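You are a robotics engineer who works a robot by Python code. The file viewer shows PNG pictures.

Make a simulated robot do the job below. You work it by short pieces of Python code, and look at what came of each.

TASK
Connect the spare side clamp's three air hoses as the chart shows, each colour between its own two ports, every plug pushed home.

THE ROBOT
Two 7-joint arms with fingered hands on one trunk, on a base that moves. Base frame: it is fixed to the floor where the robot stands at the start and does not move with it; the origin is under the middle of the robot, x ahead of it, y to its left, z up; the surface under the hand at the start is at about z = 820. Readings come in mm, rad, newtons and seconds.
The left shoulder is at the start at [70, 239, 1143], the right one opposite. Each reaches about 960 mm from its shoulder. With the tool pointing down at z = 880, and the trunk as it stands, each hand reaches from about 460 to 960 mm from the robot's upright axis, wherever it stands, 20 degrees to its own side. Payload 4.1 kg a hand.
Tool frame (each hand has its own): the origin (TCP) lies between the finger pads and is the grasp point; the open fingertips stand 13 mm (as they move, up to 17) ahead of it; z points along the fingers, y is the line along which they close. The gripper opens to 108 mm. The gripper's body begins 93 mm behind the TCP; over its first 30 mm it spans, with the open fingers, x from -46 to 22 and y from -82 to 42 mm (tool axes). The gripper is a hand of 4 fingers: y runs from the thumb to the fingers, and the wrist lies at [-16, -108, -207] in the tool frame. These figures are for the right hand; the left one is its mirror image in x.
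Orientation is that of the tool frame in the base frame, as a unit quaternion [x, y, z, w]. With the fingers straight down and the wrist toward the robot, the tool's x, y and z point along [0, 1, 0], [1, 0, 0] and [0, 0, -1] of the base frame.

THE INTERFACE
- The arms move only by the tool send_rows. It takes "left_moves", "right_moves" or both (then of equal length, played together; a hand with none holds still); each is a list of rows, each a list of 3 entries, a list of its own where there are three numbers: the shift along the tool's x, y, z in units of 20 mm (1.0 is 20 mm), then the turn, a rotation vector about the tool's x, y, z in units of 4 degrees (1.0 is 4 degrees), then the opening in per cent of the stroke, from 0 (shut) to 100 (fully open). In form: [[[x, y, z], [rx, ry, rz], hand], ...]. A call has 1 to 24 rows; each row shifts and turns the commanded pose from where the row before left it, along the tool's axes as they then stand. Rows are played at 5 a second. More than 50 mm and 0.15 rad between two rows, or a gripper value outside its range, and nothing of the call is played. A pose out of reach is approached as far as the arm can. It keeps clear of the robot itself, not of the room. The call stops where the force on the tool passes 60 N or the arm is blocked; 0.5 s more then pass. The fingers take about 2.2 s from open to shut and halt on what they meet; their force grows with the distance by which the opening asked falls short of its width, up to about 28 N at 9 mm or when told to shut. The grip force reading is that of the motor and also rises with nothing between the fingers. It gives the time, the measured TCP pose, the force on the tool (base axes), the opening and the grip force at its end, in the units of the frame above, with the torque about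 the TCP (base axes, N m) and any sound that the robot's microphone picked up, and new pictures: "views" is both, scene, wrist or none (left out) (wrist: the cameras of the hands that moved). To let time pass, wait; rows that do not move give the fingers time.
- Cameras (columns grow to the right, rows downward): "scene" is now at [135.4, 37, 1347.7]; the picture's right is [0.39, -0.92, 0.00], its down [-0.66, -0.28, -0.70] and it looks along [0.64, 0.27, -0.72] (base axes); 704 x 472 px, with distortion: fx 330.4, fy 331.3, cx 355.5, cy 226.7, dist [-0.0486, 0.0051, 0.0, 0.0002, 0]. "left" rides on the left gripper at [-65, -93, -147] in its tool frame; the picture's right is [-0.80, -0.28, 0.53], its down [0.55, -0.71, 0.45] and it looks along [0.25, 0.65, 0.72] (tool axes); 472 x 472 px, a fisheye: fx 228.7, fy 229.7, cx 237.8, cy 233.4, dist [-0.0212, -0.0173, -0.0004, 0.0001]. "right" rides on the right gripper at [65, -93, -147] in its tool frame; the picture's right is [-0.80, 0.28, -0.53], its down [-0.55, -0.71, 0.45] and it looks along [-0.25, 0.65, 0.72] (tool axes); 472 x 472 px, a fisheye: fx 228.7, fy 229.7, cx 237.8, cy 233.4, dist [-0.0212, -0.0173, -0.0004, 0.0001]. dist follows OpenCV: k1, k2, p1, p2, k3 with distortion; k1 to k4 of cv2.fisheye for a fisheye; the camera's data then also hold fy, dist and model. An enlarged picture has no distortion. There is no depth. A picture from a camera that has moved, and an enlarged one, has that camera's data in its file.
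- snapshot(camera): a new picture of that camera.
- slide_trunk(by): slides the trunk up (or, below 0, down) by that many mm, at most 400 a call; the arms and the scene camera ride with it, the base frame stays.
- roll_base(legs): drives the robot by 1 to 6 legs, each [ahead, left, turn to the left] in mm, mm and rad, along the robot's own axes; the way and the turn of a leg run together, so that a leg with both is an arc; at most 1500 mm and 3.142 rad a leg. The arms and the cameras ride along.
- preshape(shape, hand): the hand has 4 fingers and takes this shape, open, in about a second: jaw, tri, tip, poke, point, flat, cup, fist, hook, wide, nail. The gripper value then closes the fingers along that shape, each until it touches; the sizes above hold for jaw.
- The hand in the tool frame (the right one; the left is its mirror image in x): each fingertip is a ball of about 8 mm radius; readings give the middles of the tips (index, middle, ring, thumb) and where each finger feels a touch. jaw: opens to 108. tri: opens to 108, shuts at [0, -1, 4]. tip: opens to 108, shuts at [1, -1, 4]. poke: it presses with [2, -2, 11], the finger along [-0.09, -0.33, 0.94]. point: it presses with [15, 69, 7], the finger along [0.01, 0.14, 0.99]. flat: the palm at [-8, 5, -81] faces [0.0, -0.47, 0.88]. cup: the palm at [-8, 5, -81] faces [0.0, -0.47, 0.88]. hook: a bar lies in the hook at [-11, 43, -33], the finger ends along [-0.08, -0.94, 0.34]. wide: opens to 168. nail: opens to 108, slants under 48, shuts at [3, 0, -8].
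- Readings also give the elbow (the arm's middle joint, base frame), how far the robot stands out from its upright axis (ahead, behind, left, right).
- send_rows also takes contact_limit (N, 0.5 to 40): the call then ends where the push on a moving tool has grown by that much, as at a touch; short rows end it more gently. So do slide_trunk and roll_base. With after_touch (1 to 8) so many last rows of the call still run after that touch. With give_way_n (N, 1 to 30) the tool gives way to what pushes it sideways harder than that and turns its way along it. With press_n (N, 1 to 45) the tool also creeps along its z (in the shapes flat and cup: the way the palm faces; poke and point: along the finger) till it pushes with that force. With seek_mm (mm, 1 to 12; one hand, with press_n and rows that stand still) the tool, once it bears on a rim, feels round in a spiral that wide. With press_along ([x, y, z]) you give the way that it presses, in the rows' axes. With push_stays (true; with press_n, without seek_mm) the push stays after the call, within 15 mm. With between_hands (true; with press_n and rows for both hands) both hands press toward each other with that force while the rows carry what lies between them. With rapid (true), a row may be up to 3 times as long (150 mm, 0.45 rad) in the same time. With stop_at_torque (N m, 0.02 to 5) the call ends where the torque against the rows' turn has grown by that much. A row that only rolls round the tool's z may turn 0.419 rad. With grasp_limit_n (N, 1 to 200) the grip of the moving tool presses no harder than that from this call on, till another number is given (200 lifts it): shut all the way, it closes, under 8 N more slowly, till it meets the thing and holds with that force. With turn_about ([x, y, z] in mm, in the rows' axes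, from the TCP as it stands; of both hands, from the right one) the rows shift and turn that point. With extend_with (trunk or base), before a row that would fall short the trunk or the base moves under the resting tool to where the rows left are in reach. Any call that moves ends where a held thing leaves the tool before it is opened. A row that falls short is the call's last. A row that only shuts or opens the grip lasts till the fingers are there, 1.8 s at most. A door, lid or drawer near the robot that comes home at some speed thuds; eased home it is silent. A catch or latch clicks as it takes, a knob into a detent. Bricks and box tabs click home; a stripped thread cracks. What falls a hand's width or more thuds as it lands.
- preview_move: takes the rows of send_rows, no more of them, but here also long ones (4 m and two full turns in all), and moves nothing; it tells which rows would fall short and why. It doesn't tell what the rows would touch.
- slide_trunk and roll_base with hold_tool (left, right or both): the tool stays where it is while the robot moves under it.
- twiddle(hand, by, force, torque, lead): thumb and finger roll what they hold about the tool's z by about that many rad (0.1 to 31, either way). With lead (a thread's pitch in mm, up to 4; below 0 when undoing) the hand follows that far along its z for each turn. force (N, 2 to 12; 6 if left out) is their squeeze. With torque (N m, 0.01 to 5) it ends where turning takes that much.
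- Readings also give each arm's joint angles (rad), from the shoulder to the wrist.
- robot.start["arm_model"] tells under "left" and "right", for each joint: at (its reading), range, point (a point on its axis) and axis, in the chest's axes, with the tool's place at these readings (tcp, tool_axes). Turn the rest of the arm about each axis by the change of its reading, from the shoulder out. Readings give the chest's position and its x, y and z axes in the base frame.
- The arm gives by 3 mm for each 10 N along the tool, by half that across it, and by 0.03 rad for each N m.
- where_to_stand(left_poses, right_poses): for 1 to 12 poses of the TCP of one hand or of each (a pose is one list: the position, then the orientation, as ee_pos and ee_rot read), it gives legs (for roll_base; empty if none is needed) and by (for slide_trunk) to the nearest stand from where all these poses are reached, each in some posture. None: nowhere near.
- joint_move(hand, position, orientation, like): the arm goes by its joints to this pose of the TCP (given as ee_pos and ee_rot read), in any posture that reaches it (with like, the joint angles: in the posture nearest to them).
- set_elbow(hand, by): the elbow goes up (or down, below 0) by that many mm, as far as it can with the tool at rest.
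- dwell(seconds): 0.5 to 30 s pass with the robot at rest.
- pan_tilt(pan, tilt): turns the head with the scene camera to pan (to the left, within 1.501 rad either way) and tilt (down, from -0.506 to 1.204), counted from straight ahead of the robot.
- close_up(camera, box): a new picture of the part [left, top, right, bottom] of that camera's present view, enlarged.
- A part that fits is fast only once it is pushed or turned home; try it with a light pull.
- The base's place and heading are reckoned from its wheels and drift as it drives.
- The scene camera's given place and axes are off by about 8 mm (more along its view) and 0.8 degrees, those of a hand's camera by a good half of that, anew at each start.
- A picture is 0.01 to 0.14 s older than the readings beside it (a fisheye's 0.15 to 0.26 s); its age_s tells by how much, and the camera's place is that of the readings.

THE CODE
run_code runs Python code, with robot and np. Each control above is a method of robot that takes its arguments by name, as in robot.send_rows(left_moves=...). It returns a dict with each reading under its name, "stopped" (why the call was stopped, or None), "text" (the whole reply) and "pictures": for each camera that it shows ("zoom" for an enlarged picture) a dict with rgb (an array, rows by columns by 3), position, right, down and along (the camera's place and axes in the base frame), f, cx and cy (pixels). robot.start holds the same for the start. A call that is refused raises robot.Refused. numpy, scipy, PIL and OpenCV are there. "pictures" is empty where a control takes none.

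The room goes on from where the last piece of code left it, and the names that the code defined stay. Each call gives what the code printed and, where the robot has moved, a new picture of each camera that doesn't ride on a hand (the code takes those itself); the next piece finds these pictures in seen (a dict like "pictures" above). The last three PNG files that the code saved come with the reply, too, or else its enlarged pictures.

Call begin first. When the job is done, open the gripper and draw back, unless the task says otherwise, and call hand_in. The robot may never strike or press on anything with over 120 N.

Request:
begin()

```text
The code runs in /workdir/runs/start0.
clock: 0.0
left_ee_pos: [450.6, 501.6, 1097.0]
left_ee_rot: [0.707, 0.708, 0.001, 0.0]
left_ft_force: [-0.3, -0.4, 0.2]
left_moment: [0.03, 0.0, 0.0]
left_opening: 107.5
left_grasp_force: 0.2
left_shape: jaw
left_fingertips: [[-9.0, 60.7, 3.9], [10.1, 61.6, 4.1], [28.0, 60.9, -0.1], [6.5, -60.7, 2.1]]
left_joint angles: [-0.016, 1.381, 0.656, 2.285, 1.449, -1.656, 0.588]
left_elbow: [91.5, 618.9, 1088.1]
right_ee_pos: [562.9, 3.8, 1201.4]
right_ee_rot: [0.707, 0.707, -0.001, -0.001]
right_ft_force: [0.4, 0.2, 0.5]
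right_moment: [0.0, 0.01, -0.01]
right_opening: 107.7
right_grasp_force: 0.1
right_shape: jaw
right_fingertips: [[8.7, 60.6, 3.8], [-10.0, 61.7, 3.7], [-27.2, 62.0, 0.4], [-7.0, -60.8, 1.5]]
right_joint angles: [1.894, 0.808, -1.133, 2.059, 1.442, -1.702, 1.649]
right_elbow: [416.4, -349.5, 1335.1]
trunk travel left (down, up): [-650.0, 290.0]
robot x, y, heading: [0.4, -2.9, 0.005]
stands out: [644.0, 289.0, 697.0, 409.0]
chest position: [2.7, 1.8, 1143.1]
chest axes: [[1.0, 0.0, -0.0031], [0.0, 1.0, -0.0018], [0.0031, 0.0018, 1.0]]
head pan, tilt: [0.403, 0.796]
at 0 s; pictures: scene
```

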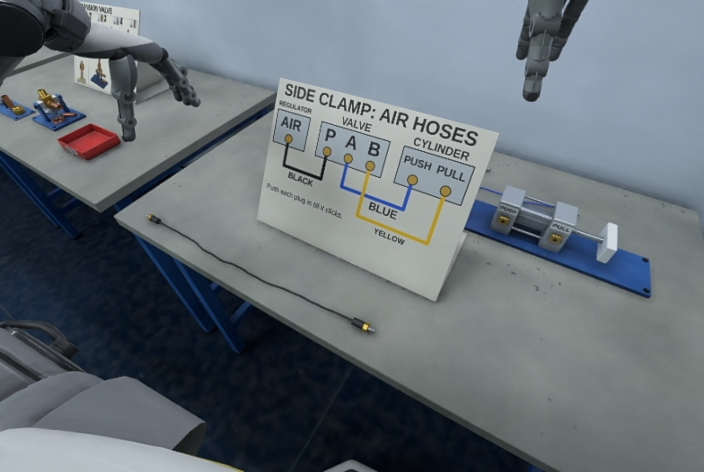

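```python
import numpy as np, cv2, json
from PIL import Image
print(robot.start.keys())
print(robot.start['arm_model'])
def save(p,name):
    Image.fromarray(np.array(p['rgb']).astype(np.uint8)).save(name)
r=robot.close_up(camera='scene',box=[240,60,520,320]); print(r['text']); save(r['pictures']['zoom'],'a.png')
r=robot.snapshot(camera='left'); print(r['text']); save(r['pictures']['left'],'b.png')
r=robot.snapshot(camera='right'); save(r['pictures']['right'],'c.png')
print({k:v for k,v in r['pictures']['right'].items() if k!='rgb'})
```

```text
dict_keys(['stopped', 'text', 'clock', 'left_ee_pos', 'left_ee_rot', 'left_ft_force', 'left_moment', 'left_opening', 'left_grasp_force', 'left_shape', 'left_fingertips', 'left_joint angles', 'left_elbow', 'right_ee_pos', 'right_ee_rot', 'right_ft_force', 'right_moment', 'right_opening', 'right_grasp_force', 'right_shape', 'right_fingertips', 'right_joint angles', 'right_elbow', 'trunk travel left (down, up)', 'robot x, y, heading', 'stands out', 'chest position', 'chest axes', 'head pan, tilt', 'pictures', 'arm_model'])
{'left': {'at': [-0.01536, 1.38056, 0.65607, 2.28516, 1.44897, -1.65579, 0.58818], 'range': [[-1.15192, 2.96706], [-0.40143, 2.56563], [-2.56563, 2.56563], [0.03491, 2.51327], [-2.86234, 2.86234], [-2.00713, 2.00713], [-3.00197, 3.00197]], 'point': [[66.4, 163.6, 0.8], [66.1, 237.2, 0.9], [65.3, 350.0, -20.6], [88.7, 617.0, -52.1], [169.3, 584.3, 15.6], [334.5, 514.0, 165.3], [367.9, 514.1, 121.6]], 'axis': [[0.0009, -0.9548, -0.2972], [0.9999, 0.0046, -0.0116], [0.0067, -0.9823, 0.1872], [0.6016, -0.1456, -0.7854], [-0.6079, 0.5544, -0.5684], [-0.4413, -0.831, -0.3386], [-0.606, -0.0023, 0.7954]], 'slides': [False, False, False, False, False, False, False], 'tcp': [443.9, 498.4, -41.1], 'tool_axes': [[-0.0001, 1.0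, 0.0028], [1.0, 0.0, 0.0053], [0.0053, 0.0028, -1.0]]}, 'right': {'at': [1.89316, 0.80739, -1.13307, 2.06001, 1.44112, -1.70152, 1.64846], 'range': [[-1.15192, 2.96706], [-0.40143, 2.56563], [-2.56563, 2.56563], [0.03491, 2.51327], [-2.86234, 2.86234], [-2.00713, 2.00713], [-3.00197, 3.00197]], 'point': [[66.4, -167.7, 0.2], [87.0, -232.9, 27.5], [182.1, -276.9, 74.6], [412.8, -350.7, 193.5], [425.2, -243.4, 215.5], [445.5, -16.6, 268.2], [478.9, -16.5, 224.5]], 'axis': [[-0.0009, -0.9559, 0.2938], [0.3197, -0.2787, -0.9056], [0.8277, -0.3831, 0.41], [-0.485, -0.1209, 0.8661], [-0.1399, 0.9884, 0.0596], [0.7933, 0.0759, 0.6041], [0.6058, 0.0017, -0.7957]], 'slides': [False, False, False, False, False, False, False], 'tcp': [554.8, 0.1, 61.8], 'tool_axes': [[0.0004, 1.0, 0.0025], [1.0, -0.0004, 0.0049], [0.0049, 0.0025, -1.0]]}}
1.79 times; it has an f, cx and cy of its own
taken
{'position': array([ 469.5,   69.5, 1348. ]), 'right': array([ 0.2823, -0.7977,  0.5329]), 'down': array([-0.7086, -0.5479, -0.4448]), 'along': array([ 0.6467, -0.252 , -0.7199]), 'f': 228.7, 'cx': 237.8, 'cy': 233.4, 'fy': 229.7, 'dist': array([-0.0212, -0.0173, -0.0004,  0.0001]), 'model': 'fisheye', 'age_s': 0.209}
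at 0 s; pictures: a.png, b.png, c.png
```

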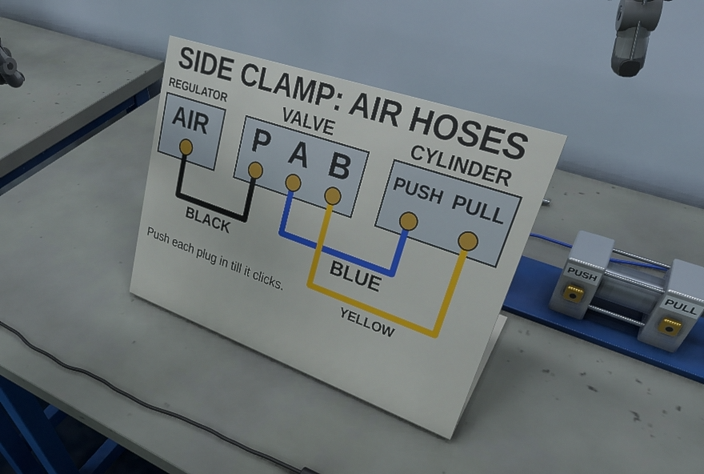

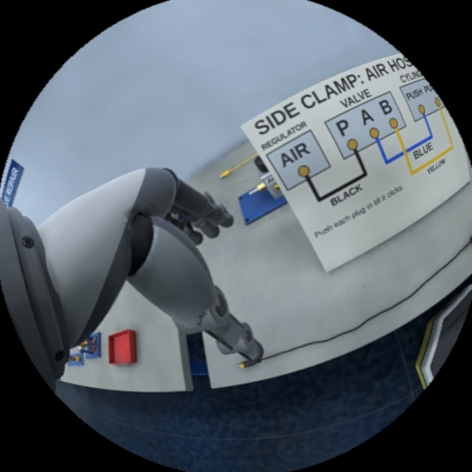

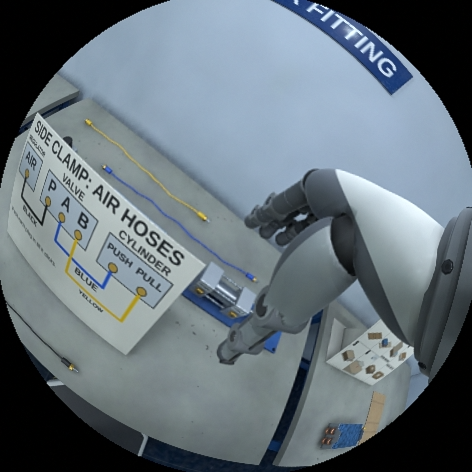

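```python
from scipy.spatial.transform import Rotation as Rot
def ray(p,u,v):
    fy=p.get('fy',p['f'])
    K=np.array([[p['f'],0,p['cx']],[0,fy,p['cy']],[0,0,1.]])
    pt=np.array([[[u,v]]],float)
    d=p.get('dist')
    if d is None: x,y=(u-p['cx'])/p['f'],(v-p['cy'])/fy
    elif p.get('model')=='fisheye': x,y=cv2.fisheye.undistortPoints(pt,K,np.array(d,float)).ravel()
    else: x,y=cv2.undistortPoints(pt,K,np.array(d,float)).ravel()
    w=np.array(p['right'])*x+np.array(p['down'])*y+np.array(p['along'])
    return np.array(p['position'],float),w/np.linalg.norm(w)
def onz(p,u,v,z=820):
    o,w=ray(p,u,v); return o+w*(z-o[2])/w[2]
def proj(p,X):
    X=np.atleast_2d(np.array(X,float))-np.array(p['position'])
    c=np.stack([X@np.array(p['right']),X@np.array(p['down']),X@np.array(p['along'])],1)
    fy=p.get('fy',p['f']);K=np.array([[p['f'],0,p['cx']],[0,fy,p['cy']],[0,0,1.]])
    d=p.get('dist')
    if d is None: out=np.stack([c[:,0]/c[:,2]*p['f']+p['cx'],c[:,1]/c[:,2]*fy+p['cy']],1)
    elif p.get('model')=='fisheye': out=cv2.fisheye.projectPoints(c.reshape(-1,1,3),np.zeros(3),np.zeros(3),K,np.array(d,float))[0].reshape(-1,2)
    else: out=cv2.projectPoints(c,np.zeros(3),np.zeros(3),K,np.array(d,float))[0].reshape(-1,2)
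    return out.squeeze()
def tri(obs):
    A=np.zeros((3,3));b=np.zeros(3);rs=[]
    for p,u,v in obs:
        o,w=ray(p,u,v);M=np.eye(3)-np.outer(w,w);A+=M;b+=M@o;rs.append((o,w))
    X=np.linalg.solve(A,b)
    return X.round(1),[round(float(np.linalg.norm(np.cross(X-o,w))),1) for o,w in rs]
np.set_printoptions(suppress=True,precision=3,linewidth=160)
s0=robot.start['pictures']['scene']
print({k:v for k,v in s0.items() if k!='rgb'})
for n,(u,v) in dict(tableFL=(116,216),blackL=(153,218),blackR=(364,326),chartL=(257,221),chartR=(436,301),chartRb=(467,233),plateR=(649,297),plateRb=(648,259),front=(550,470),backL=(275,110),backR=(690,205)).items():
    print(n,onz(s0,u,v).round())
r=robot.close_up(camera='right',box=[40,90,300,350]); save(r['pictures']['zoom'],'a.png'); z1=r['pictures']['zoom']
print({k:v for k,v in z1.items() if k!='rgb'},z1['rgb'].shape)
r=robot.close_up(camera='left',box=[200,120,330,250]); save(r['pictures']['zoom'],'b.png')
r=robot.close_up(camera='scene',box=[450,150,670,310]); save(r['pictures']['zoom'],'c.png')
```

```text
{'position': array([ 135.4,   37. , 1347.7]), 'right': array([ 0.393, -0.92 ,  0.   ]), 'down': array([-0.659, -0.281, -0.698]), 'along': array([ 0.642,  0.274, -0.716]), 'f': 330.4, 'cx': 355.5, 'cy': 226.7, 'fy': 331.3, 'dist': array([-0.049,  0.005,  0.   ,  0.   ,  0.   ]), 'model': 'radial', 'age_s': 0.043}
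tableFL [418. 773. 820.]
blackL [449. 684. 820.]
blackR [394. 131. 820.]
chartL [537. 452. 820.]
chartR [491.  28. 820.]
chartRb [687.   5. 820.]
plateR [ 656. -350.  820.]
plateRb [ 763. -366.  820.]
front [ 295. -177.  820.]
backL [1013.  713.  820.]
backR [1008. -504.  820.]
{'position': array([ 469.5,   69.5, 1348. ]), 'right': array([ 0.282, -0.798,  0.533]), 'down': array([-0.709, -0.548, -0.445]), 'along': array([ 0.647, -0.252, -0.72 ]), 'f': 156.0, 'cx': 334.2, 'cy': 334.2, 'age_s': 0.209} (472, 472, 3)
at 0 s; pictures: a.png, b.png, c.png
```

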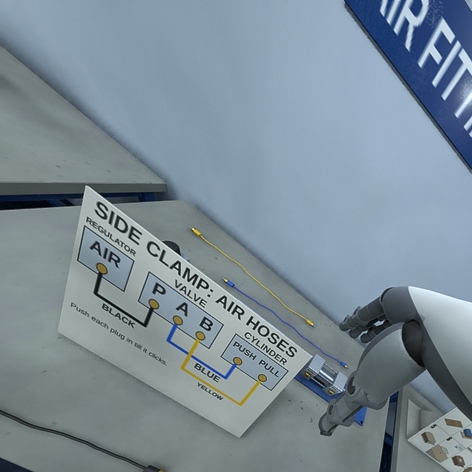

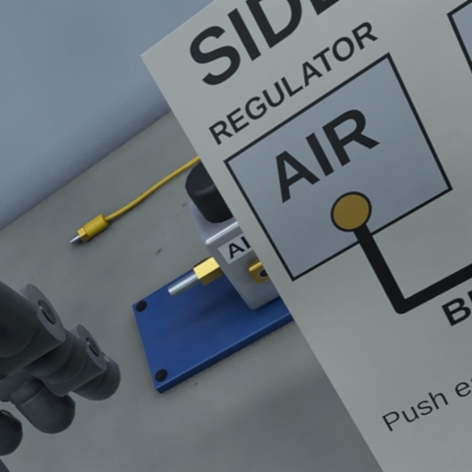

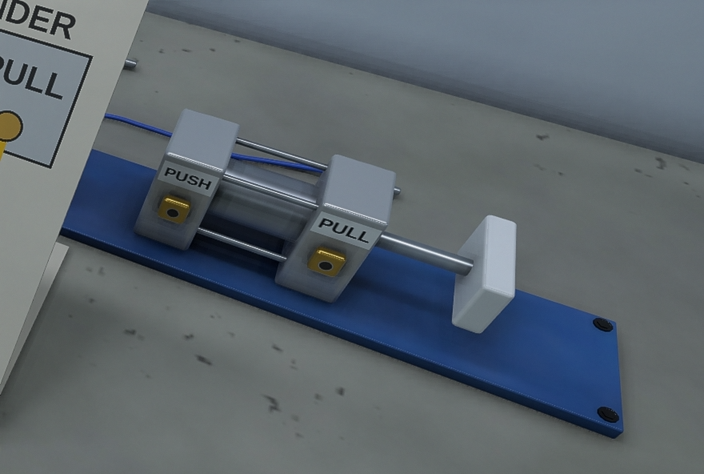

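```python
R0=robot.snapshot(camera='right')['pictures']['right'];L0=robot.snapshot(camera='left')['pictures']['left']
print('TL',tri([(s0,280,78),(R0,38,113),(L0,241,124)]))
print('TR',tri([(s0,499,133),(R0,207,264)]))
print('BR',tri([(s0,436,301),(R0,125,354)]))
print('BL',tri([(s0,257,221),(L0,328,272)]))
print('blackR',tri([(s0,374,330),(R0,77,370)]))
print('blackL',tri([(s0,148,216),(L0,240,366)]))
print('PULL',tri([(s0,552,238),(R0,232,310)]))
for n,(u,v) in dict(yL=(87,122),yR=(207,219),bL=(103,166),bR=(255,280)).items(): print(n,onz(R0,u,v,826).round())
for n,(u,v) in dict(plFL=(246,224),plBL=(238,198),yL=(221,176)).items(): print(n,onz(L0,u,v,826).round())
r=robot.slide_trunk(by=200); print(r['text'])
r=robot.pan_tilt(pan=0.1,tilt=0.9); s1=r['pictures']['scene']
R1=robot.snapshot(camera='right')['pictures']['right'];L1=robot.snapshot(camera='left')['pictures']['left']
save(R1,'a.png');save(L1,'b.png')
```

```text
TL (array([ 669.6,  420. , 1092.2]), [5.5, 6.3, 0.9])
TR (array([ 617.1,    9.8, 1100.9]), [3.2, 3.2])
BR (array([472.5,  26.6, 848.5]), [1.8, 1.8])
BL (array([520.3, 438.5, 837.6]), [2.6, 2.6])
blackR (array([380.3, 104.8, 847.7]), [3.7, 3.7])
blackL (array([430.8, 668.8, 846.8]), [3.0, 3.0])
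PULL (array([ 674.8, -149. ,  882.5]), [2.1, 2.1])
yL [966. 545. 826.]
yR [916.  -5. 826.]
bL [856. 349. 826.]
bR [ 823. -219.  826.]
plFL [746. 550. 826.]
plBL [847. 540. 826.]
yL [989. 560. 826.]
clock: 3.1
left_ee_pos: [451.5, 502.8, 1296.0]
left_ee_rot: [0.707, 0.708, 0.0, 0.001]
left_ft_force: [0.3, -0.5, 0.4]
left_moment: [-0.01, 0.0, -0.01]
left_opening: 107.5
left_grasp_force: 0.1
left_shape: jaw
left_fingertips: [[-9.0, 60.7, 3.9], [10.1, 61.6, 4.1], [28.0, 60.9, -0.1], [6.5, -60.7, 2.1]]
left_joint angles: [-0.016, 1.381, 0.656, 2.286, 1.45, -1.656, 0.59]
left_elbow: [92.6, 618.0, 1290.7]
right_ee_pos: [563.2, 4.5, 1400.2]
right_ee_rot: [0.707, 0.707, -0.002, -0.001]
right_ft_force: [0.0, 0.5, -1.4]
right_moment: [0.01, 0.0, 0.0]
right_opening: 107.7
right_grasp_force: 0.0
right_shape: jaw
right_fingertips: [[8.7, 60.6, 3.8], [-10.0, 61.7, 3.7], [-27.2, 62.0, 0.4], [-7.0, -60.8, 1.5]]
right_joint angles: [1.895, 0.808, -1.133, 2.059, 1.443, -1.702, 1.648]
right_elbow: [420.3, -345.9, 1536.4]
trunk travel left (down, up): [-850.0, 90.0]
robot x, y, heading: [0.4, -2.9, 0.005]
stands out: [645.0, 289.0, 698.0, 409.0]
chest position: [4.6, 3.0, 1341.9]
chest axes: [[1.0, 0.0, -0.0034], [0.0, 1.0, -0.002], [0.0034, 0.002, 1.0]]
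head pan, tilt: [0.403, 0.796]
at 4 s; pictures: scene, a.png, b.png
```

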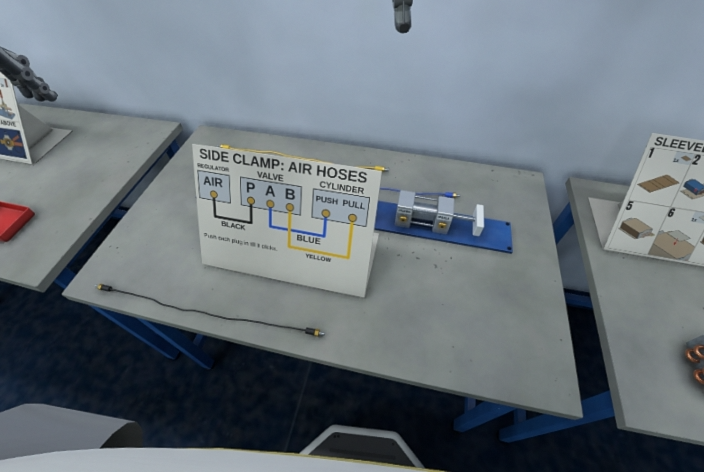

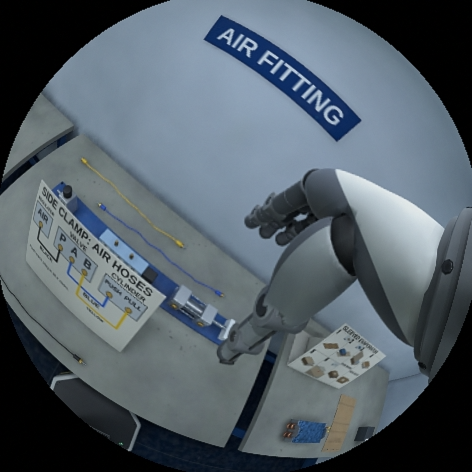

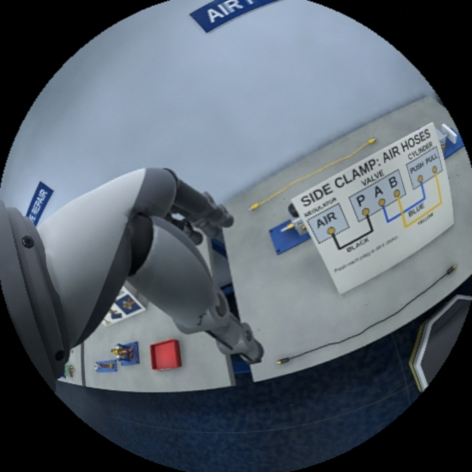

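```python
ST={}
def upd(r):
    for k,v in r.items():
        if k not in('text','pictures'): ST[k]=v
    return r
upd(r)
def pose(h):
    return np.array(ST[h+'_ee_pos'],float),Rot.from_quat(ST[h+'_ee_rot'])
def brief(r,h=None):
    for hh in ([h] if h else ['left','right']):
        R=Rot.from_quat(r[hh+'_ee_rot']).as_matrix()
        print(hh,'t',r['clock'],'pos',r[hh+'_ee_pos'],'y',R[:,1].round(3),'z',R[:,2].round(3),'F',r[hh+'_ft_force'],'M',r[hh+'_moment'],'open',r[hh+'_opening'],'g',r[hh+'_grasp_force'],'stop',r['stopped'])
    for l in r['text'].split('\n'):
        k=l.split(':')[0]
        if not any(k.startswith(x) for x in ['clock','left_ee','right_ee','left_ft','right_ft','left_mom','right_mom','left_open','right_open','left_grasp','right_grasp','left_shape','right_shape','left_fingertips','right_fingertips','left_joint','right_joint','left_elbow','right_elbow','trunk travel','robot x','stands out','chest','head pan']): print('  >',l)
GR={'left':100,'right':100}
def mkrows(p0,R0,p1,R1,g,step=30,astep=0.12,n=None):
    dr=(R0.inv()*R1).as_rotvec()
    if n is None: n=max(1,int(np.ceil(np.linalg.norm(p1-p0)/step)),int(np.ceil(np.linalg.norm(dr)/astep)))
    rows=[]
    for i in range(n):
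        Ri=R0*Rot.from_rotvec(dr*i/n)
        rows.append([(Ri.inv().apply((p1-p0)/n)/20).tolist(),(np.degrees(dr/n)/4).tolist(),g])
    return rows
def send(h,rows,**kw):
    r=None
    for i in range(0,len(rows),24):
        r=upd(robot.send_rows(**{h+'_moves':rows[i:i+24]},**kw))
        if r['stopped']: break
    return r
def plan(h,p=None,R=None,d=None,g=None,step=30,astep=0.12,n=None):
    p0,R0=pose(h)
    p1=p0.copy() if p is None else np.array(p,float)
    if d is not None: p1=p1+np.array(d,float)
    return mkrows(p0,R0,p1,R0 if R is None else R,GR[h] if g is None else g,step,astep,n)
def go(h,p=None,R=None,d=None,g=None,step=30,astep=0.12,n=None,quiet=False,**kw):
    if g is not None: GR[h]=g
    r=send(h,plan(h,p,R,d,g,step,astep,n),**kw)
    if not quiet or r['stopped']: brief(r,h)
    return r
def pv(h,p=None,R=None,d=None):
    rows=plan(h,p,R,d)
    if len(rows)>24: rows=plan(h,p,R,d,n=24)
    r=robot.preview_move(**{h+'_moves':rows}); print(r['text']); return r
def Rzy(z,y):
    z=np.array(z,float);z/=np.linalg.norm(z);y=np.array(y,float);y=y-z*(y@z);y/=np.linalg.norm(y)
    return Rot.from_matrix(np.stack([np.cross(y,z),y,z],1))
def snap(c,name=None,scale=1):
    p=robot.snapshot(camera=c)['pictures'][c]
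    if name:
        im=Image.fromarray(np.array(p['rgb']).astype(np.uint8))
        if scale!=1: im=im.resize((im.width*scale,im.height*scale),Image.LANCZOS)
        im.save(name)
    return p
def zoom(c,box,name=None):
    p=robot.close_up(camera=c,box=[int(round(b)) for b in box])['pictures']['zoom']
    if name: save(p,name)
    return p
print('tableFL',tri([(s0,115,216),(s1,63,294),(L1,253,382)]))
print('tableBR',tri([(s1,545,173),(R1,283,262)]), onz(s1,545,173,840))
print('tableFR',tri([(s1,583,417),(R1,224,447)]))
print('tableBL',tri([(s1,202,123),(R1,78,135)]))
print('plate FR',tri([(s0,649,297),(s1,511,253)]))
print('plate BR',tri([(s0,648,259),(s1,509,221)]))
print('chart BR',tri([(s0,436,301),(R0,125,354),(s1,365,297),(R1,121,352)]))
print('chart BL',tri([(s0,257,221),(L0,328,272),(s1,203,264),(L1,338,293)]))
print('chart TR',tri([(s0,499,133),(R0,207,264),(s1,381,171),(R1,167,297)]))
print('chart TL',tri([(s0,280,78),(R0,38,113),(L0,241,124),(s1,193,144),(R1,41,179),(L1,289,198)]))
z=zoom('right',[30,160,200,330],'a.png')
```

```text
tableFL (array([413.1, 772.3, 821.1]), [3.1, 8.5, 10.3])
tableBR (array([ 1840.8, -1032. ,    76.6]), [33.8, 33.8]) [ 959.76  -507.321  840.   ]
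tableFR (array([ 270.6, -411.5,  843.9]), [1.8, 1.8])
tableBL (array([962.1, 578.2, 946.9]), [6.4, 6.4])
plate FR (array([ 651.2, -346.9,  825.1]), [0.2, 0.2])
plate BR (array([ 766.2, -366.4,  818.3]), [1.2, 1.2])
chart BR (array([473.9,  24.1, 850.1]), [4.8, 1.5, 3.1, 3.6])
chart BL (array([529.4, 442.5, 828.2]), [2.3, 8.0, 6.5, 5.0])
chart TR (array([ 619.9,    8.3, 1100.6]), [4.9, 2.4, 2.2, 3.9])
chart TL (array([ 672.6,  422.1, 1092. ]), [4.5, 7.8, 1.7, 5.1, 4.3, 6.0])
at 4 s; pictures: a.png
```

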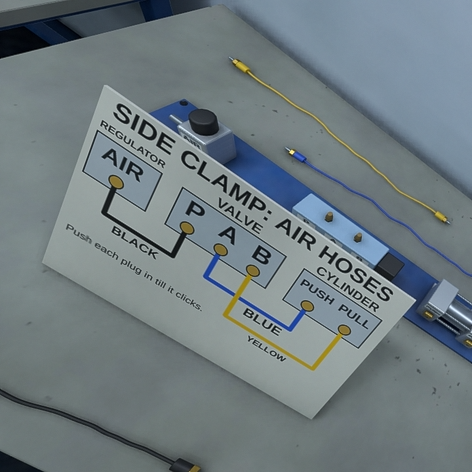

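```python
RD=Rzy([0,0,-1],[1,0,0])
def yaw(a,R=RD): return Rot.from_euler('z',a,degrees=True)*R
pv('right',[830,-60,1280],yaw(45))
r=go('right',[830,-60,1280],yaw(45))
R2=snap('right','a.png',2)
```

```text
every row is in reach
right fingertips at the last pose, as now bent (base frame): [[866.0, -11.0, 1278.0], [880.0, -24.0, 1278.0], [893.0, -37.0, 1282.0], [791.0, -109.0, 1280.0]]
right t 7.0 pos [831.5, -58.3, 1281.6] y [ 0.704  0.71  -0.   ] z [ 0.003 -0.003 -1.   ] F [-0.4, -0.7, 0.4] M [-0.03, -0.02, -0.01] open 107.7 g 0.0 stop None
  > right joints allow a turn about the tool's z of: [1.745, -0.349]
at 7 s; pictures: scene, a.png
```

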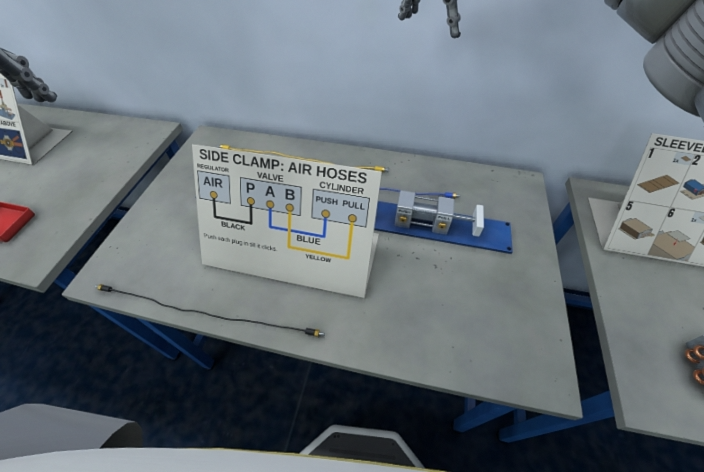

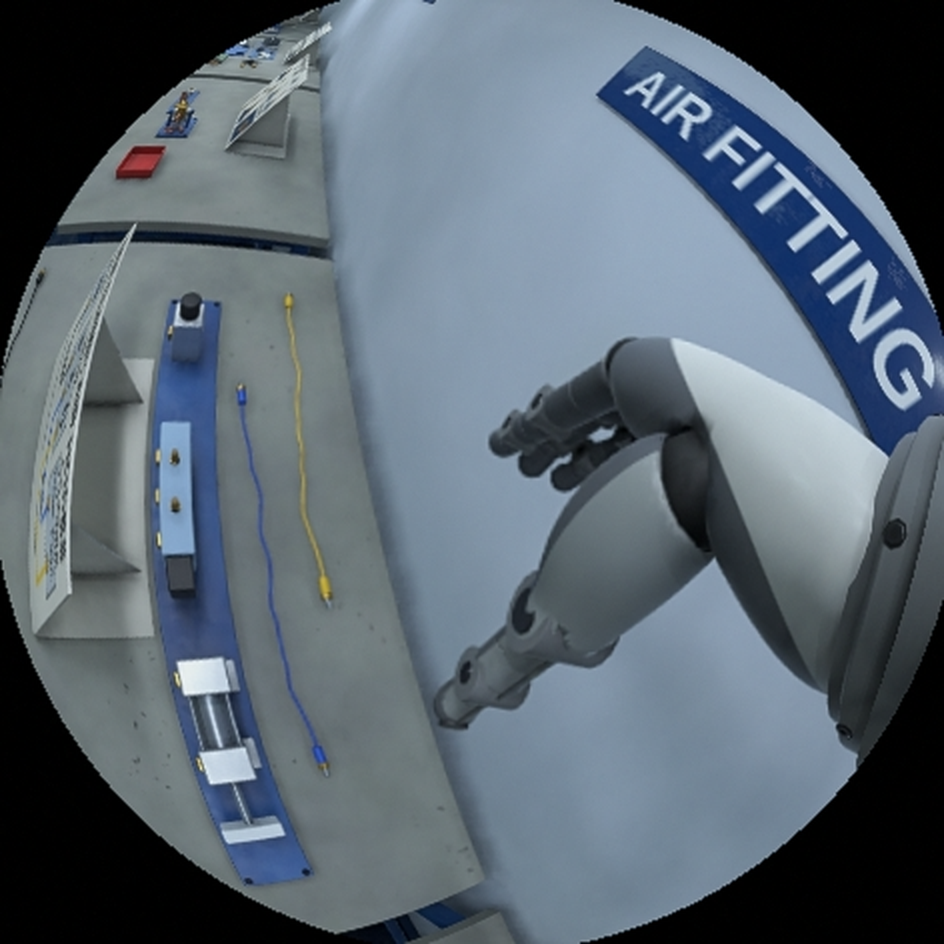

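```python
za=zoom('right',[20,135,130,245],'a.png')
zb=zoom('right',[10,215,125,330],'b.png')
zc=zoom('right',[75,290,185,400],'c.png')
for z in (za,zb,zc): print({k:v for k,v in z.items() if k!='rgb'})
```

```text
{'position': array([ 717.8,  -77.6, 1429.6]), 'right': array([ 0.763, -0.359,  0.537]), 'down': array([-0.106, -0.889, -0.445]), 'along': array([ 0.637,  0.283, -0.717]), 'f': 367.7, 'cx': 660.6, 'cy': 369.6, 'age_s': 0.202}
{'position': array([ 717.8,  -77.6, 1429.6]), 'right': array([ 0.763, -0.359,  0.537]), 'down': array([-0.106, -0.889, -0.445]), 'along': array([ 0.637,  0.283, -0.717]), 'f': 206.8, 'cx': 443.2, 'cy': 28.4, 'age_s': 0.202}
{'position': array([ 717.8,  -77.6, 1429.6]), 'right': array([ 0.763, -0.359,  0.537]), 'down': array([-0.106, -0.889, -0.445]), 'along': array([ 0.637,  0.283, -0.717]), 'f': 455.6, 'cx': 579.7, 'cy': -117.1, 'age_s': 0.202}
at 7 s; pictures: a.png, b.png, c.png
```

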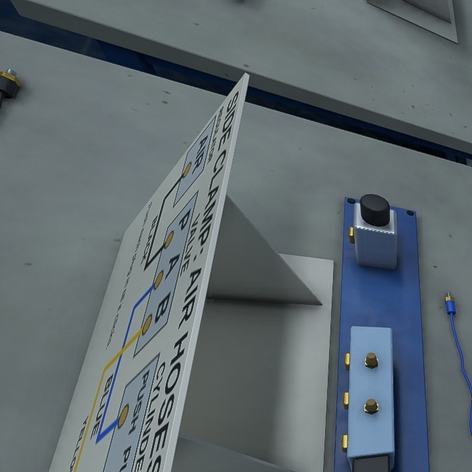

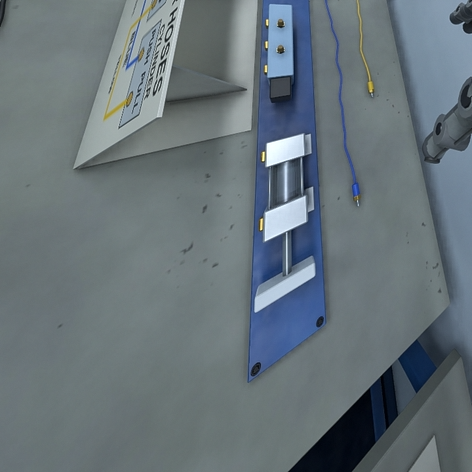

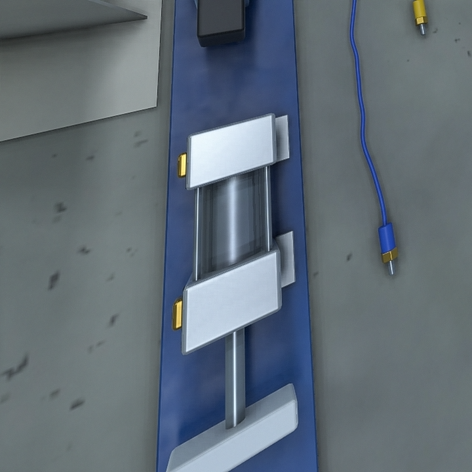

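```python
r=upd(robot.pan_tilt(pan=-0.75,tilt=0.9)); s2=r['pictures']['scene']; save(s2,'a.png')
r=upd(robot.pan_tilt(pan=0.9,tilt=0.9)); s3=r['pictures']['scene']; save(s3,'b.png')
r=upd(robot.pan_tilt(pan=0.2,tilt=1.0)); s4=r['pictures']['scene']
print(r['text'])
```

```text
clock: 12.2
left_ee_pos: [452.2, 502.4, 1297.1]
left_ee_rot: [0.707, 0.708, 0.0, 0.001]
left_ft_force: [0.4, -0.3, 0.2]
left_moment: [-0.01, 0.03, -0.03]
left_opening: 107.5
left_grasp_force: 0.0
left_shape: jaw
left_fingertips: [[-9.0, 60.7, 3.9], [10.1, 61.6, 4.1], [28.0, 60.9, -0.1], [6.5, -60.7, 2.1]]
left_joint angles: [-0.019, 1.379, 0.661, 2.288, 1.45, -1.658, 0.588]
left_elbow: [88.1, 620.2, 1289.2]
right_ee_pos: [831.3, -58.2, 1281.7]
right_ee_rot: [0.382, 0.924, -0.001, 0.002]
right_ft_force: [0.3, 0.6, 0.0]
right_moment: [0.01, 0.01, -0.03]
right_opening: 107.7
right_grasp_force: 0.1
right_shape: jaw
right_fingertips: [[8.7, 60.6, 3.8], [-10.0, 61.7, 3.7], [-27.2, 62.0, 0.4], [-7.0, -60.8, 1.5]]
right_joint angles: [1.595, 0.597, -1.077, 1.054, 1.555, -1.159, -0.002]
right_elbow: [465.0, -305.1, 1413.1]
trunk travel left (down, up): [-850.0, 90.0]
robot x, y, heading: [0.4, -2.9, 0.005]
stands out: [911.0, 289.0, 697.0, 383.0]
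chest position: [6.2, 2.4, 1342.9]
chest axes: [[1.0, 0.0, -0.0039], [0.0, 1.0, -0.0017], [0.0039, 0.0017, 1.0]]
head pan, tilt: [0.201, 1.0]
at 12 s; pictures: scene, a.png, b.png
```

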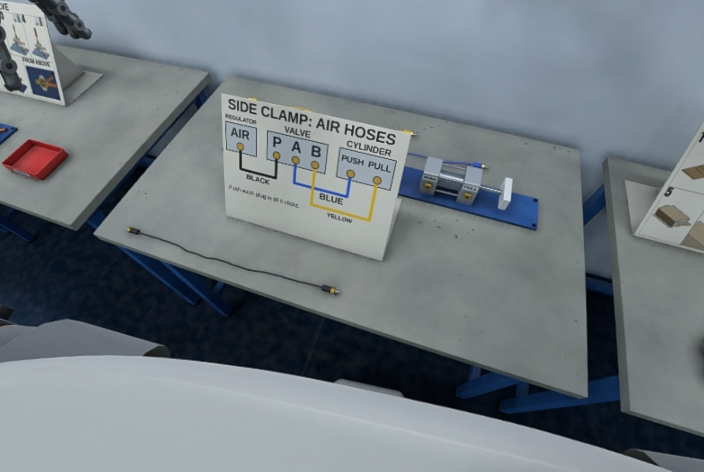

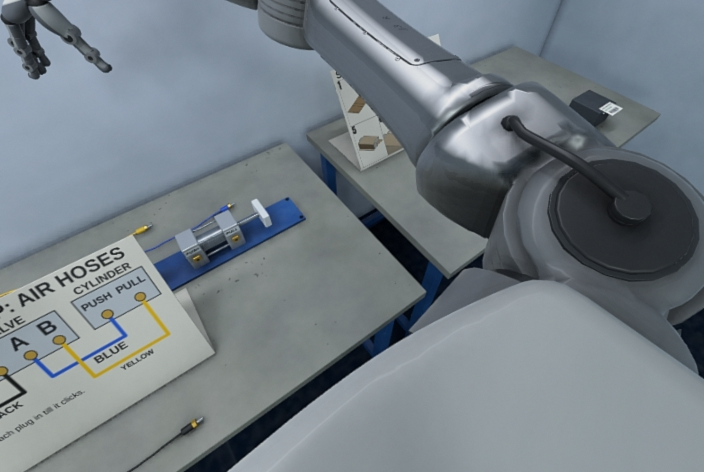

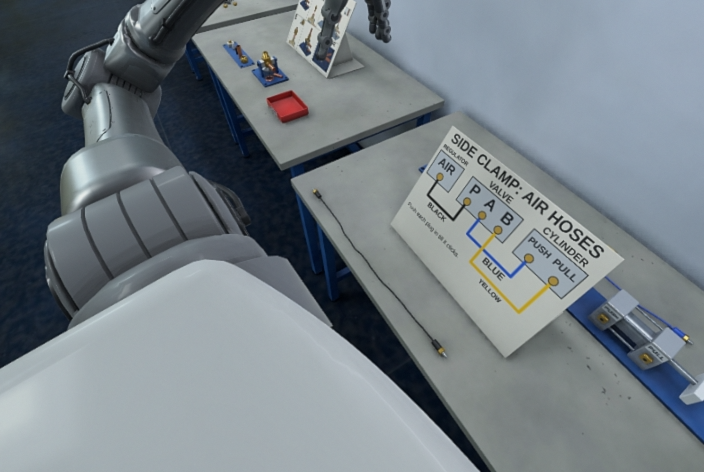

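```python
VIEWS=[('scene',s0),('scene',s1),('scene',s3),('scene',s4),('right',R0),('left',L0),('right',R1),('left',L1)]
def tilt(a,ax,R): return Rot.from_euler(ax,a,degrees=True)*R
posesR=[([560,-60,1220],yaw(65)),([470,60,1190],tilt(15,'y',yaw(40))),([480,-120,1150],tilt(20,'x',yaw(60))),([520,120,1230],tilt(20,'y',yaw(20)))]
for p,R in posesR:
    pv('right',p,R)
    r=go('right',p,R)
    robot.dwell(seconds=0.5)
    VIEWS.append(('right',snap('right')))
Image.fromarray(np.hstack([v[1]['rgb'] for v in VIEWS[-4:]]).astype(np.uint8)).save('a.png')
```

```text
every row is in reach
right fingertips at the last pose, as now bent (base frame): [[575.0, -3.0, 1216.0], [593.0, -10.0, 1216.0], [609.0, -18.0, 1220.0], [538.0, -120.0, 1218.0]]
right t 15.2 pos [557.2, -62.1, 1220.6] y [ 0.424  0.906 -0.   ] z [-0.002  0.    -1.   ] F [0.6, -0.5, 0.6] M [0.0, -0.02, 0.01] open 107.7 g 0.1 stop None
  > right joints allow a turn about the tool's z of: [2.443, -3.316]
every row is in reach
right fingertips at the last pose, as now bent (base frame): [[509.0, 106.0, 1175.0], [522.0, 92.0, 1172.0], [534.0, 78.0, 1173.0], [429.0, 16.0, 1198.0]]
right t 17.4 pos [470.5, 60.8, 1189.1] y [ 0.744  0.637 -0.199] z [-0.257 -0.002 -0.966] F [0.0, -0.6, 0.0] M [0.03, -0.02, 0.0] open 107.7 g 0.1 stop None
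  > right joints allow a turn about the tool's z of: [2.443, -3.84]
every row is in reach
right fingertips at the last pose, as now bent (base frame): [[503.0, -65.0, 1166.0], [520.0, -73.0, 1163.0], [536.0, -83.0, 1163.0], [457.0, -173.0, 1128.0]]
right t 20.3 pos [479.0, -120.7, 1149.1] y [0.495 0.816 0.3  ] z [ 0.001  0.344 -0.939] F [-0.6, 0.8, -0.1] M [-0.01, 0.01, -0.01] open 107.7 g 0.0 stop None
  > right joints allow a turn about the tool's z of: [0.175, 0.0]
every row is in reach
right fingertips at the last pose, as now bent (base frame): [[572.0, 150.0, 1209.0], [579.0, 132.0, 1206.0], [586.0, 115.0, 1207.0], [470.0, 93.0, 1248.0]]
right t 23.1 pos [521.9, 123.5, 1232.6] y [ 0.881  0.344 -0.325] z [-0.346 -0.001 -0.938] F [-0.2, 0.0, -0.3] M [0.03, 0.0, 0.03] open 107.7 g 0.0 stop None
  > right joints allow a turn about the tool's z of: [1.92, -2.618]
at 24 s; pictures: scene, a.png
```

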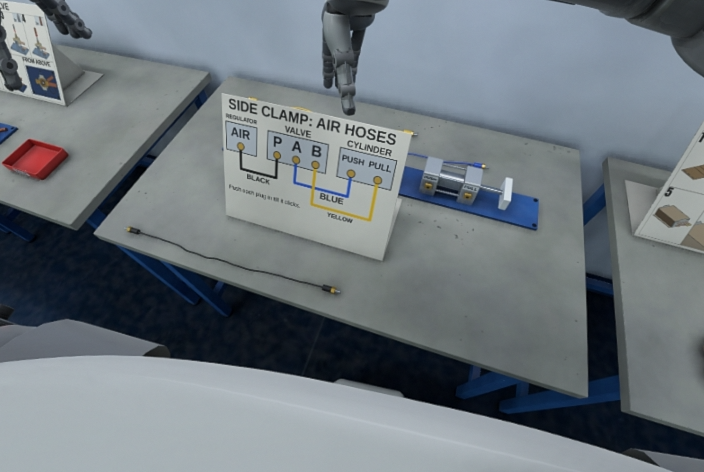

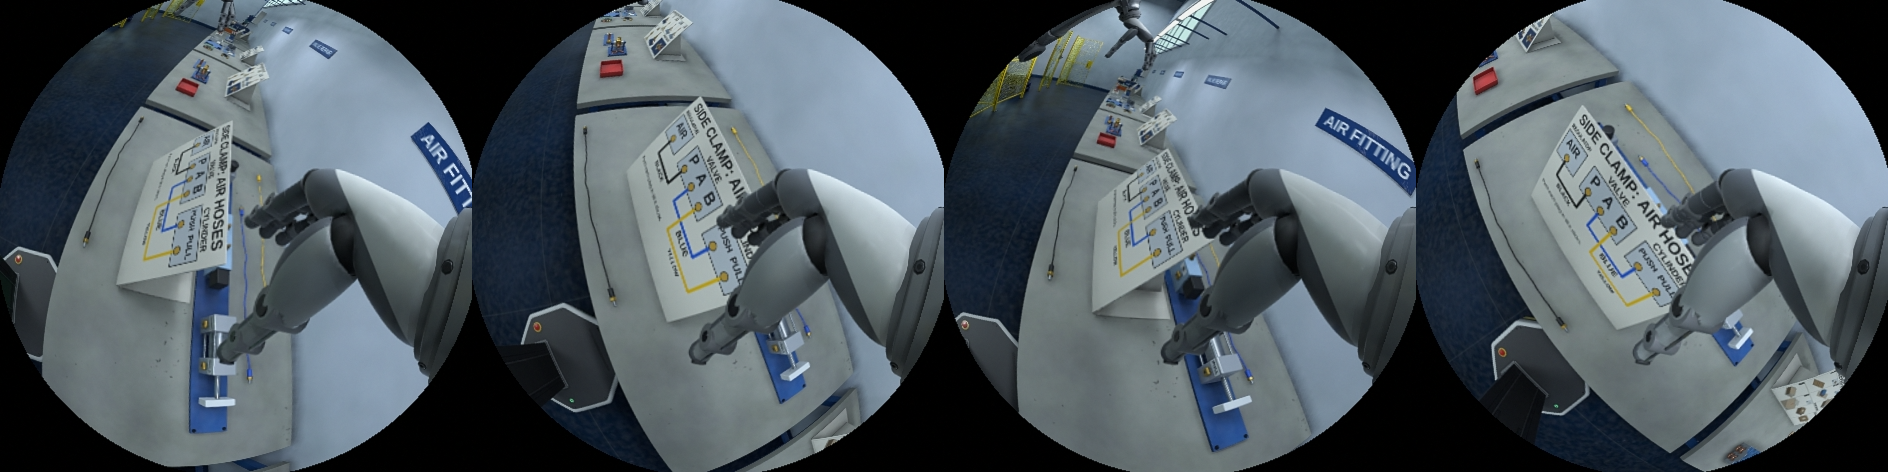

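```python
for p,R in [([480,100,1170],yaw(-15)),([470,-40,1080],yaw(15))]:
    pv('right',p,R); r=go('right',p,R); robot.dwell(seconds=0.5); VIEWS.append(('right',snap('right')))
r=go('right',[500,-200,1200],yaw(30))
posesL=[([560,480,1220],yaw(-60)),([470,380,1190],tilt(15,'y',yaw(-40))),([480,560,1150],tilt(-20,'x',yaw(-60))),([520,320,1230],tilt(20,'y',yaw(-20))),([480,330,1170],yaw(10)),([500,480,1080],yaw(-20))]
for p,R in posesL:
    pv('left',p,R); r=go('left',p,R); robot.dwell(seconds=0.5); VIEWS.append(('left',snap('left')))
ims=[v[1]['rgb'] for v in VIEWS[-8:]]
Image.fromarray(np.vstack([np.hstack(ims[:4]),np.hstack(ims[4:])]).astype(np.uint8)).save('a.png')
```

```text
every row is in reach
right fingertips at the last pose, as now bent (base frame): [[542.0, 90.0, 1164.0], [538.0, 71.0, 1164.0], [533.0, 54.0, 1168.0], [420.0, 106.0, 1166.0]]
right t 25.7 pos [481.2, 96.9, 1167.7] y [ 0.965 -0.261 -0.001] z [-0.002 -0.001 -1.   ] F [0.4, -0.3, 0.2] M [-0.01, 0.01, 0.01] open 107.7 g 0.0 stop None
  > right joints allow a turn about the tool's z of: [0.698, -1.745]
every row is in reach
right fingertips at the last pose, as now bent (base frame): [[526.0, -15.0, 1076.0], [532.0, -33.0, 1076.0], [537.0, -51.0, 1080.0], [412.0, -62.0, 1078.0]]
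right t 28.0 pos [467.9, -37.3, 1080.4] y [0.966 0.258 0.006] z [ 0.006  0.001 -1.   ] F [-1.1, -0.5, 0.9] M [0.0, -0.01, -0.01] open 107.7 g 0.1 stop None
  > right joints allow a turn about the tool's z of: [1.047, -6.283]
right t 30.6 pos [501.3, -201.1, 1198.3] y [ 0.865  0.501 -0.001] z [-0.002  0.001 -1.   ] F [0.6, -0.1, 0.2] M [0.02, 0.04, 0.02] open 107.7 g 0.0 stop None
  > right joints allow a turn about the tool's z of: [0.0, -0.175]
every row is in reach
left fingertips at the last pose, as now bent (base frame): [[581.0, 421.0, 1217.0], [598.0, 431.0, 1217.0], [614.0, 439.0, 1221.0], [534.0, 535.0, 1219.0]]
left t 32.9 pos [559.7, 480.2, 1219.7] y [ 0.499 -0.867  0.002] z [ 0.001 -0.002 -1.   ] F [0.0, 0.8, 0.8] M [0.0, -0.05, 0.04] open 107.5 g 0.0 stop None
  > left joints allow a turn about the tool's z of: [2.443, -3.316]
every row is in reach
left fingertips at the last pose, as now bent (base frame): [[507.0, 333.0, 1176.0], [519.0, 347.0, 1173.0], [532.0, 360.0, 1174.0], [427.0, 423.0, 1200.0]]
left t 35.4 pos [469.9, 379.4, 1191.6] y [ 0.74  -0.643 -0.198] z [-0.258  0.    -0.966] F [0.3, -0.9, 0.3] M [-0.01, -0.04, 0.01] open 107.5 g 0.0 stop None
  > left joints allow a turn about the tool's z of: [3.142, -3.142]
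every row is in reach
left fingertips at the last pose, as now bent (base frame): [[501.0, 504.0, 1165.0], [518.0, 513.0, 1162.0], [534.0, 522.0, 1163.0], [454.0, 612.0, 1129.0]]
left t 37.9 pos [476.3, 560.7, 1149.8] y [ 0.5   -0.813  0.297] z [ 0.    -0.343 -0.939] F [0.3, -0.3, -0.7] M [0.01, 0.01, 0.02] open 107.5 g 0.1 stop None
  > left joints allow a turn about the tool's z of: [1.92, -3.84]
every row is in reach
left fingertips at the last pose, as now bent (base frame): [[572.0, 289.0, 1206.0], [579.0, 307.0, 1204.0], [586.0, 324.0, 1206.0], [470.0, 346.0, 1246.0]]
left t 40.8 pos [520.6, 318.4, 1227.9] y [ 0.881 -0.34  -0.329] z [-0.348  0.003 -0.937] F [0.2, -0.8, -0.3] M [-0.02, -0.02, 0.0] open 107.7 g 0.1 stop None
  > left joints allow a turn about the tool's z of: [3.316, -2.967]
left hand would fall short: row 5, 6 (row 5: joint 4, 6 at its end (1 is at the shoulder); short by 6.0 mm and 0.052 rad; another posture of the arm reaches the last pose; with extend_with the robot looks for a place from which the rows are in reach)
left fingertips at the last pose, as now bent (base frame): [[544.0, 332.0, 1167.0], [542.0, 351.0, 1167.0], [539.0, 368.0, 1171.0], [421.0, 326.0, 1169.0]]
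left t 43.1 pos [492.4, 328.8, 1184.7] y [ 0.995  0.043 -0.085] z [-0.084 -0.016 -0.996] F [-0.2, -0.2, 0.5] M [0.01, 0.02, -0.02] open 107.7 g 0.0 stop None
  > left hand out of reach, approached as far as the arm can: row 5 (row 5: joint 4, 6 at its end (1 is at the shoulder); short by 6.0 mm and 0.052 rad)
  > left joints allow a turn about the tool's z of: [4.189, 0.0]
every row is in reach
left fingertips at the last pose, as now bent (base frame): [[555.0, 449.0, 1076.0], [562.0, 467.0, 1076.0], [568.0, 484.0, 1080.0], [445.0, 506.0, 1078.0]]
left t 45.6 pos [498.9, 481.2, 1078.7] y [ 0.941 -0.337  0.   ] z [ 0.  0. -1.] F [-0.1, -0.2, -0.1] M [0.0, 0.0, 0.02] open 107.7 g 0.1 stop None
  > left joints allow a turn about the tool's z of: [3.491, -2.443]
at 46 s; pictures: scene, a.png
```

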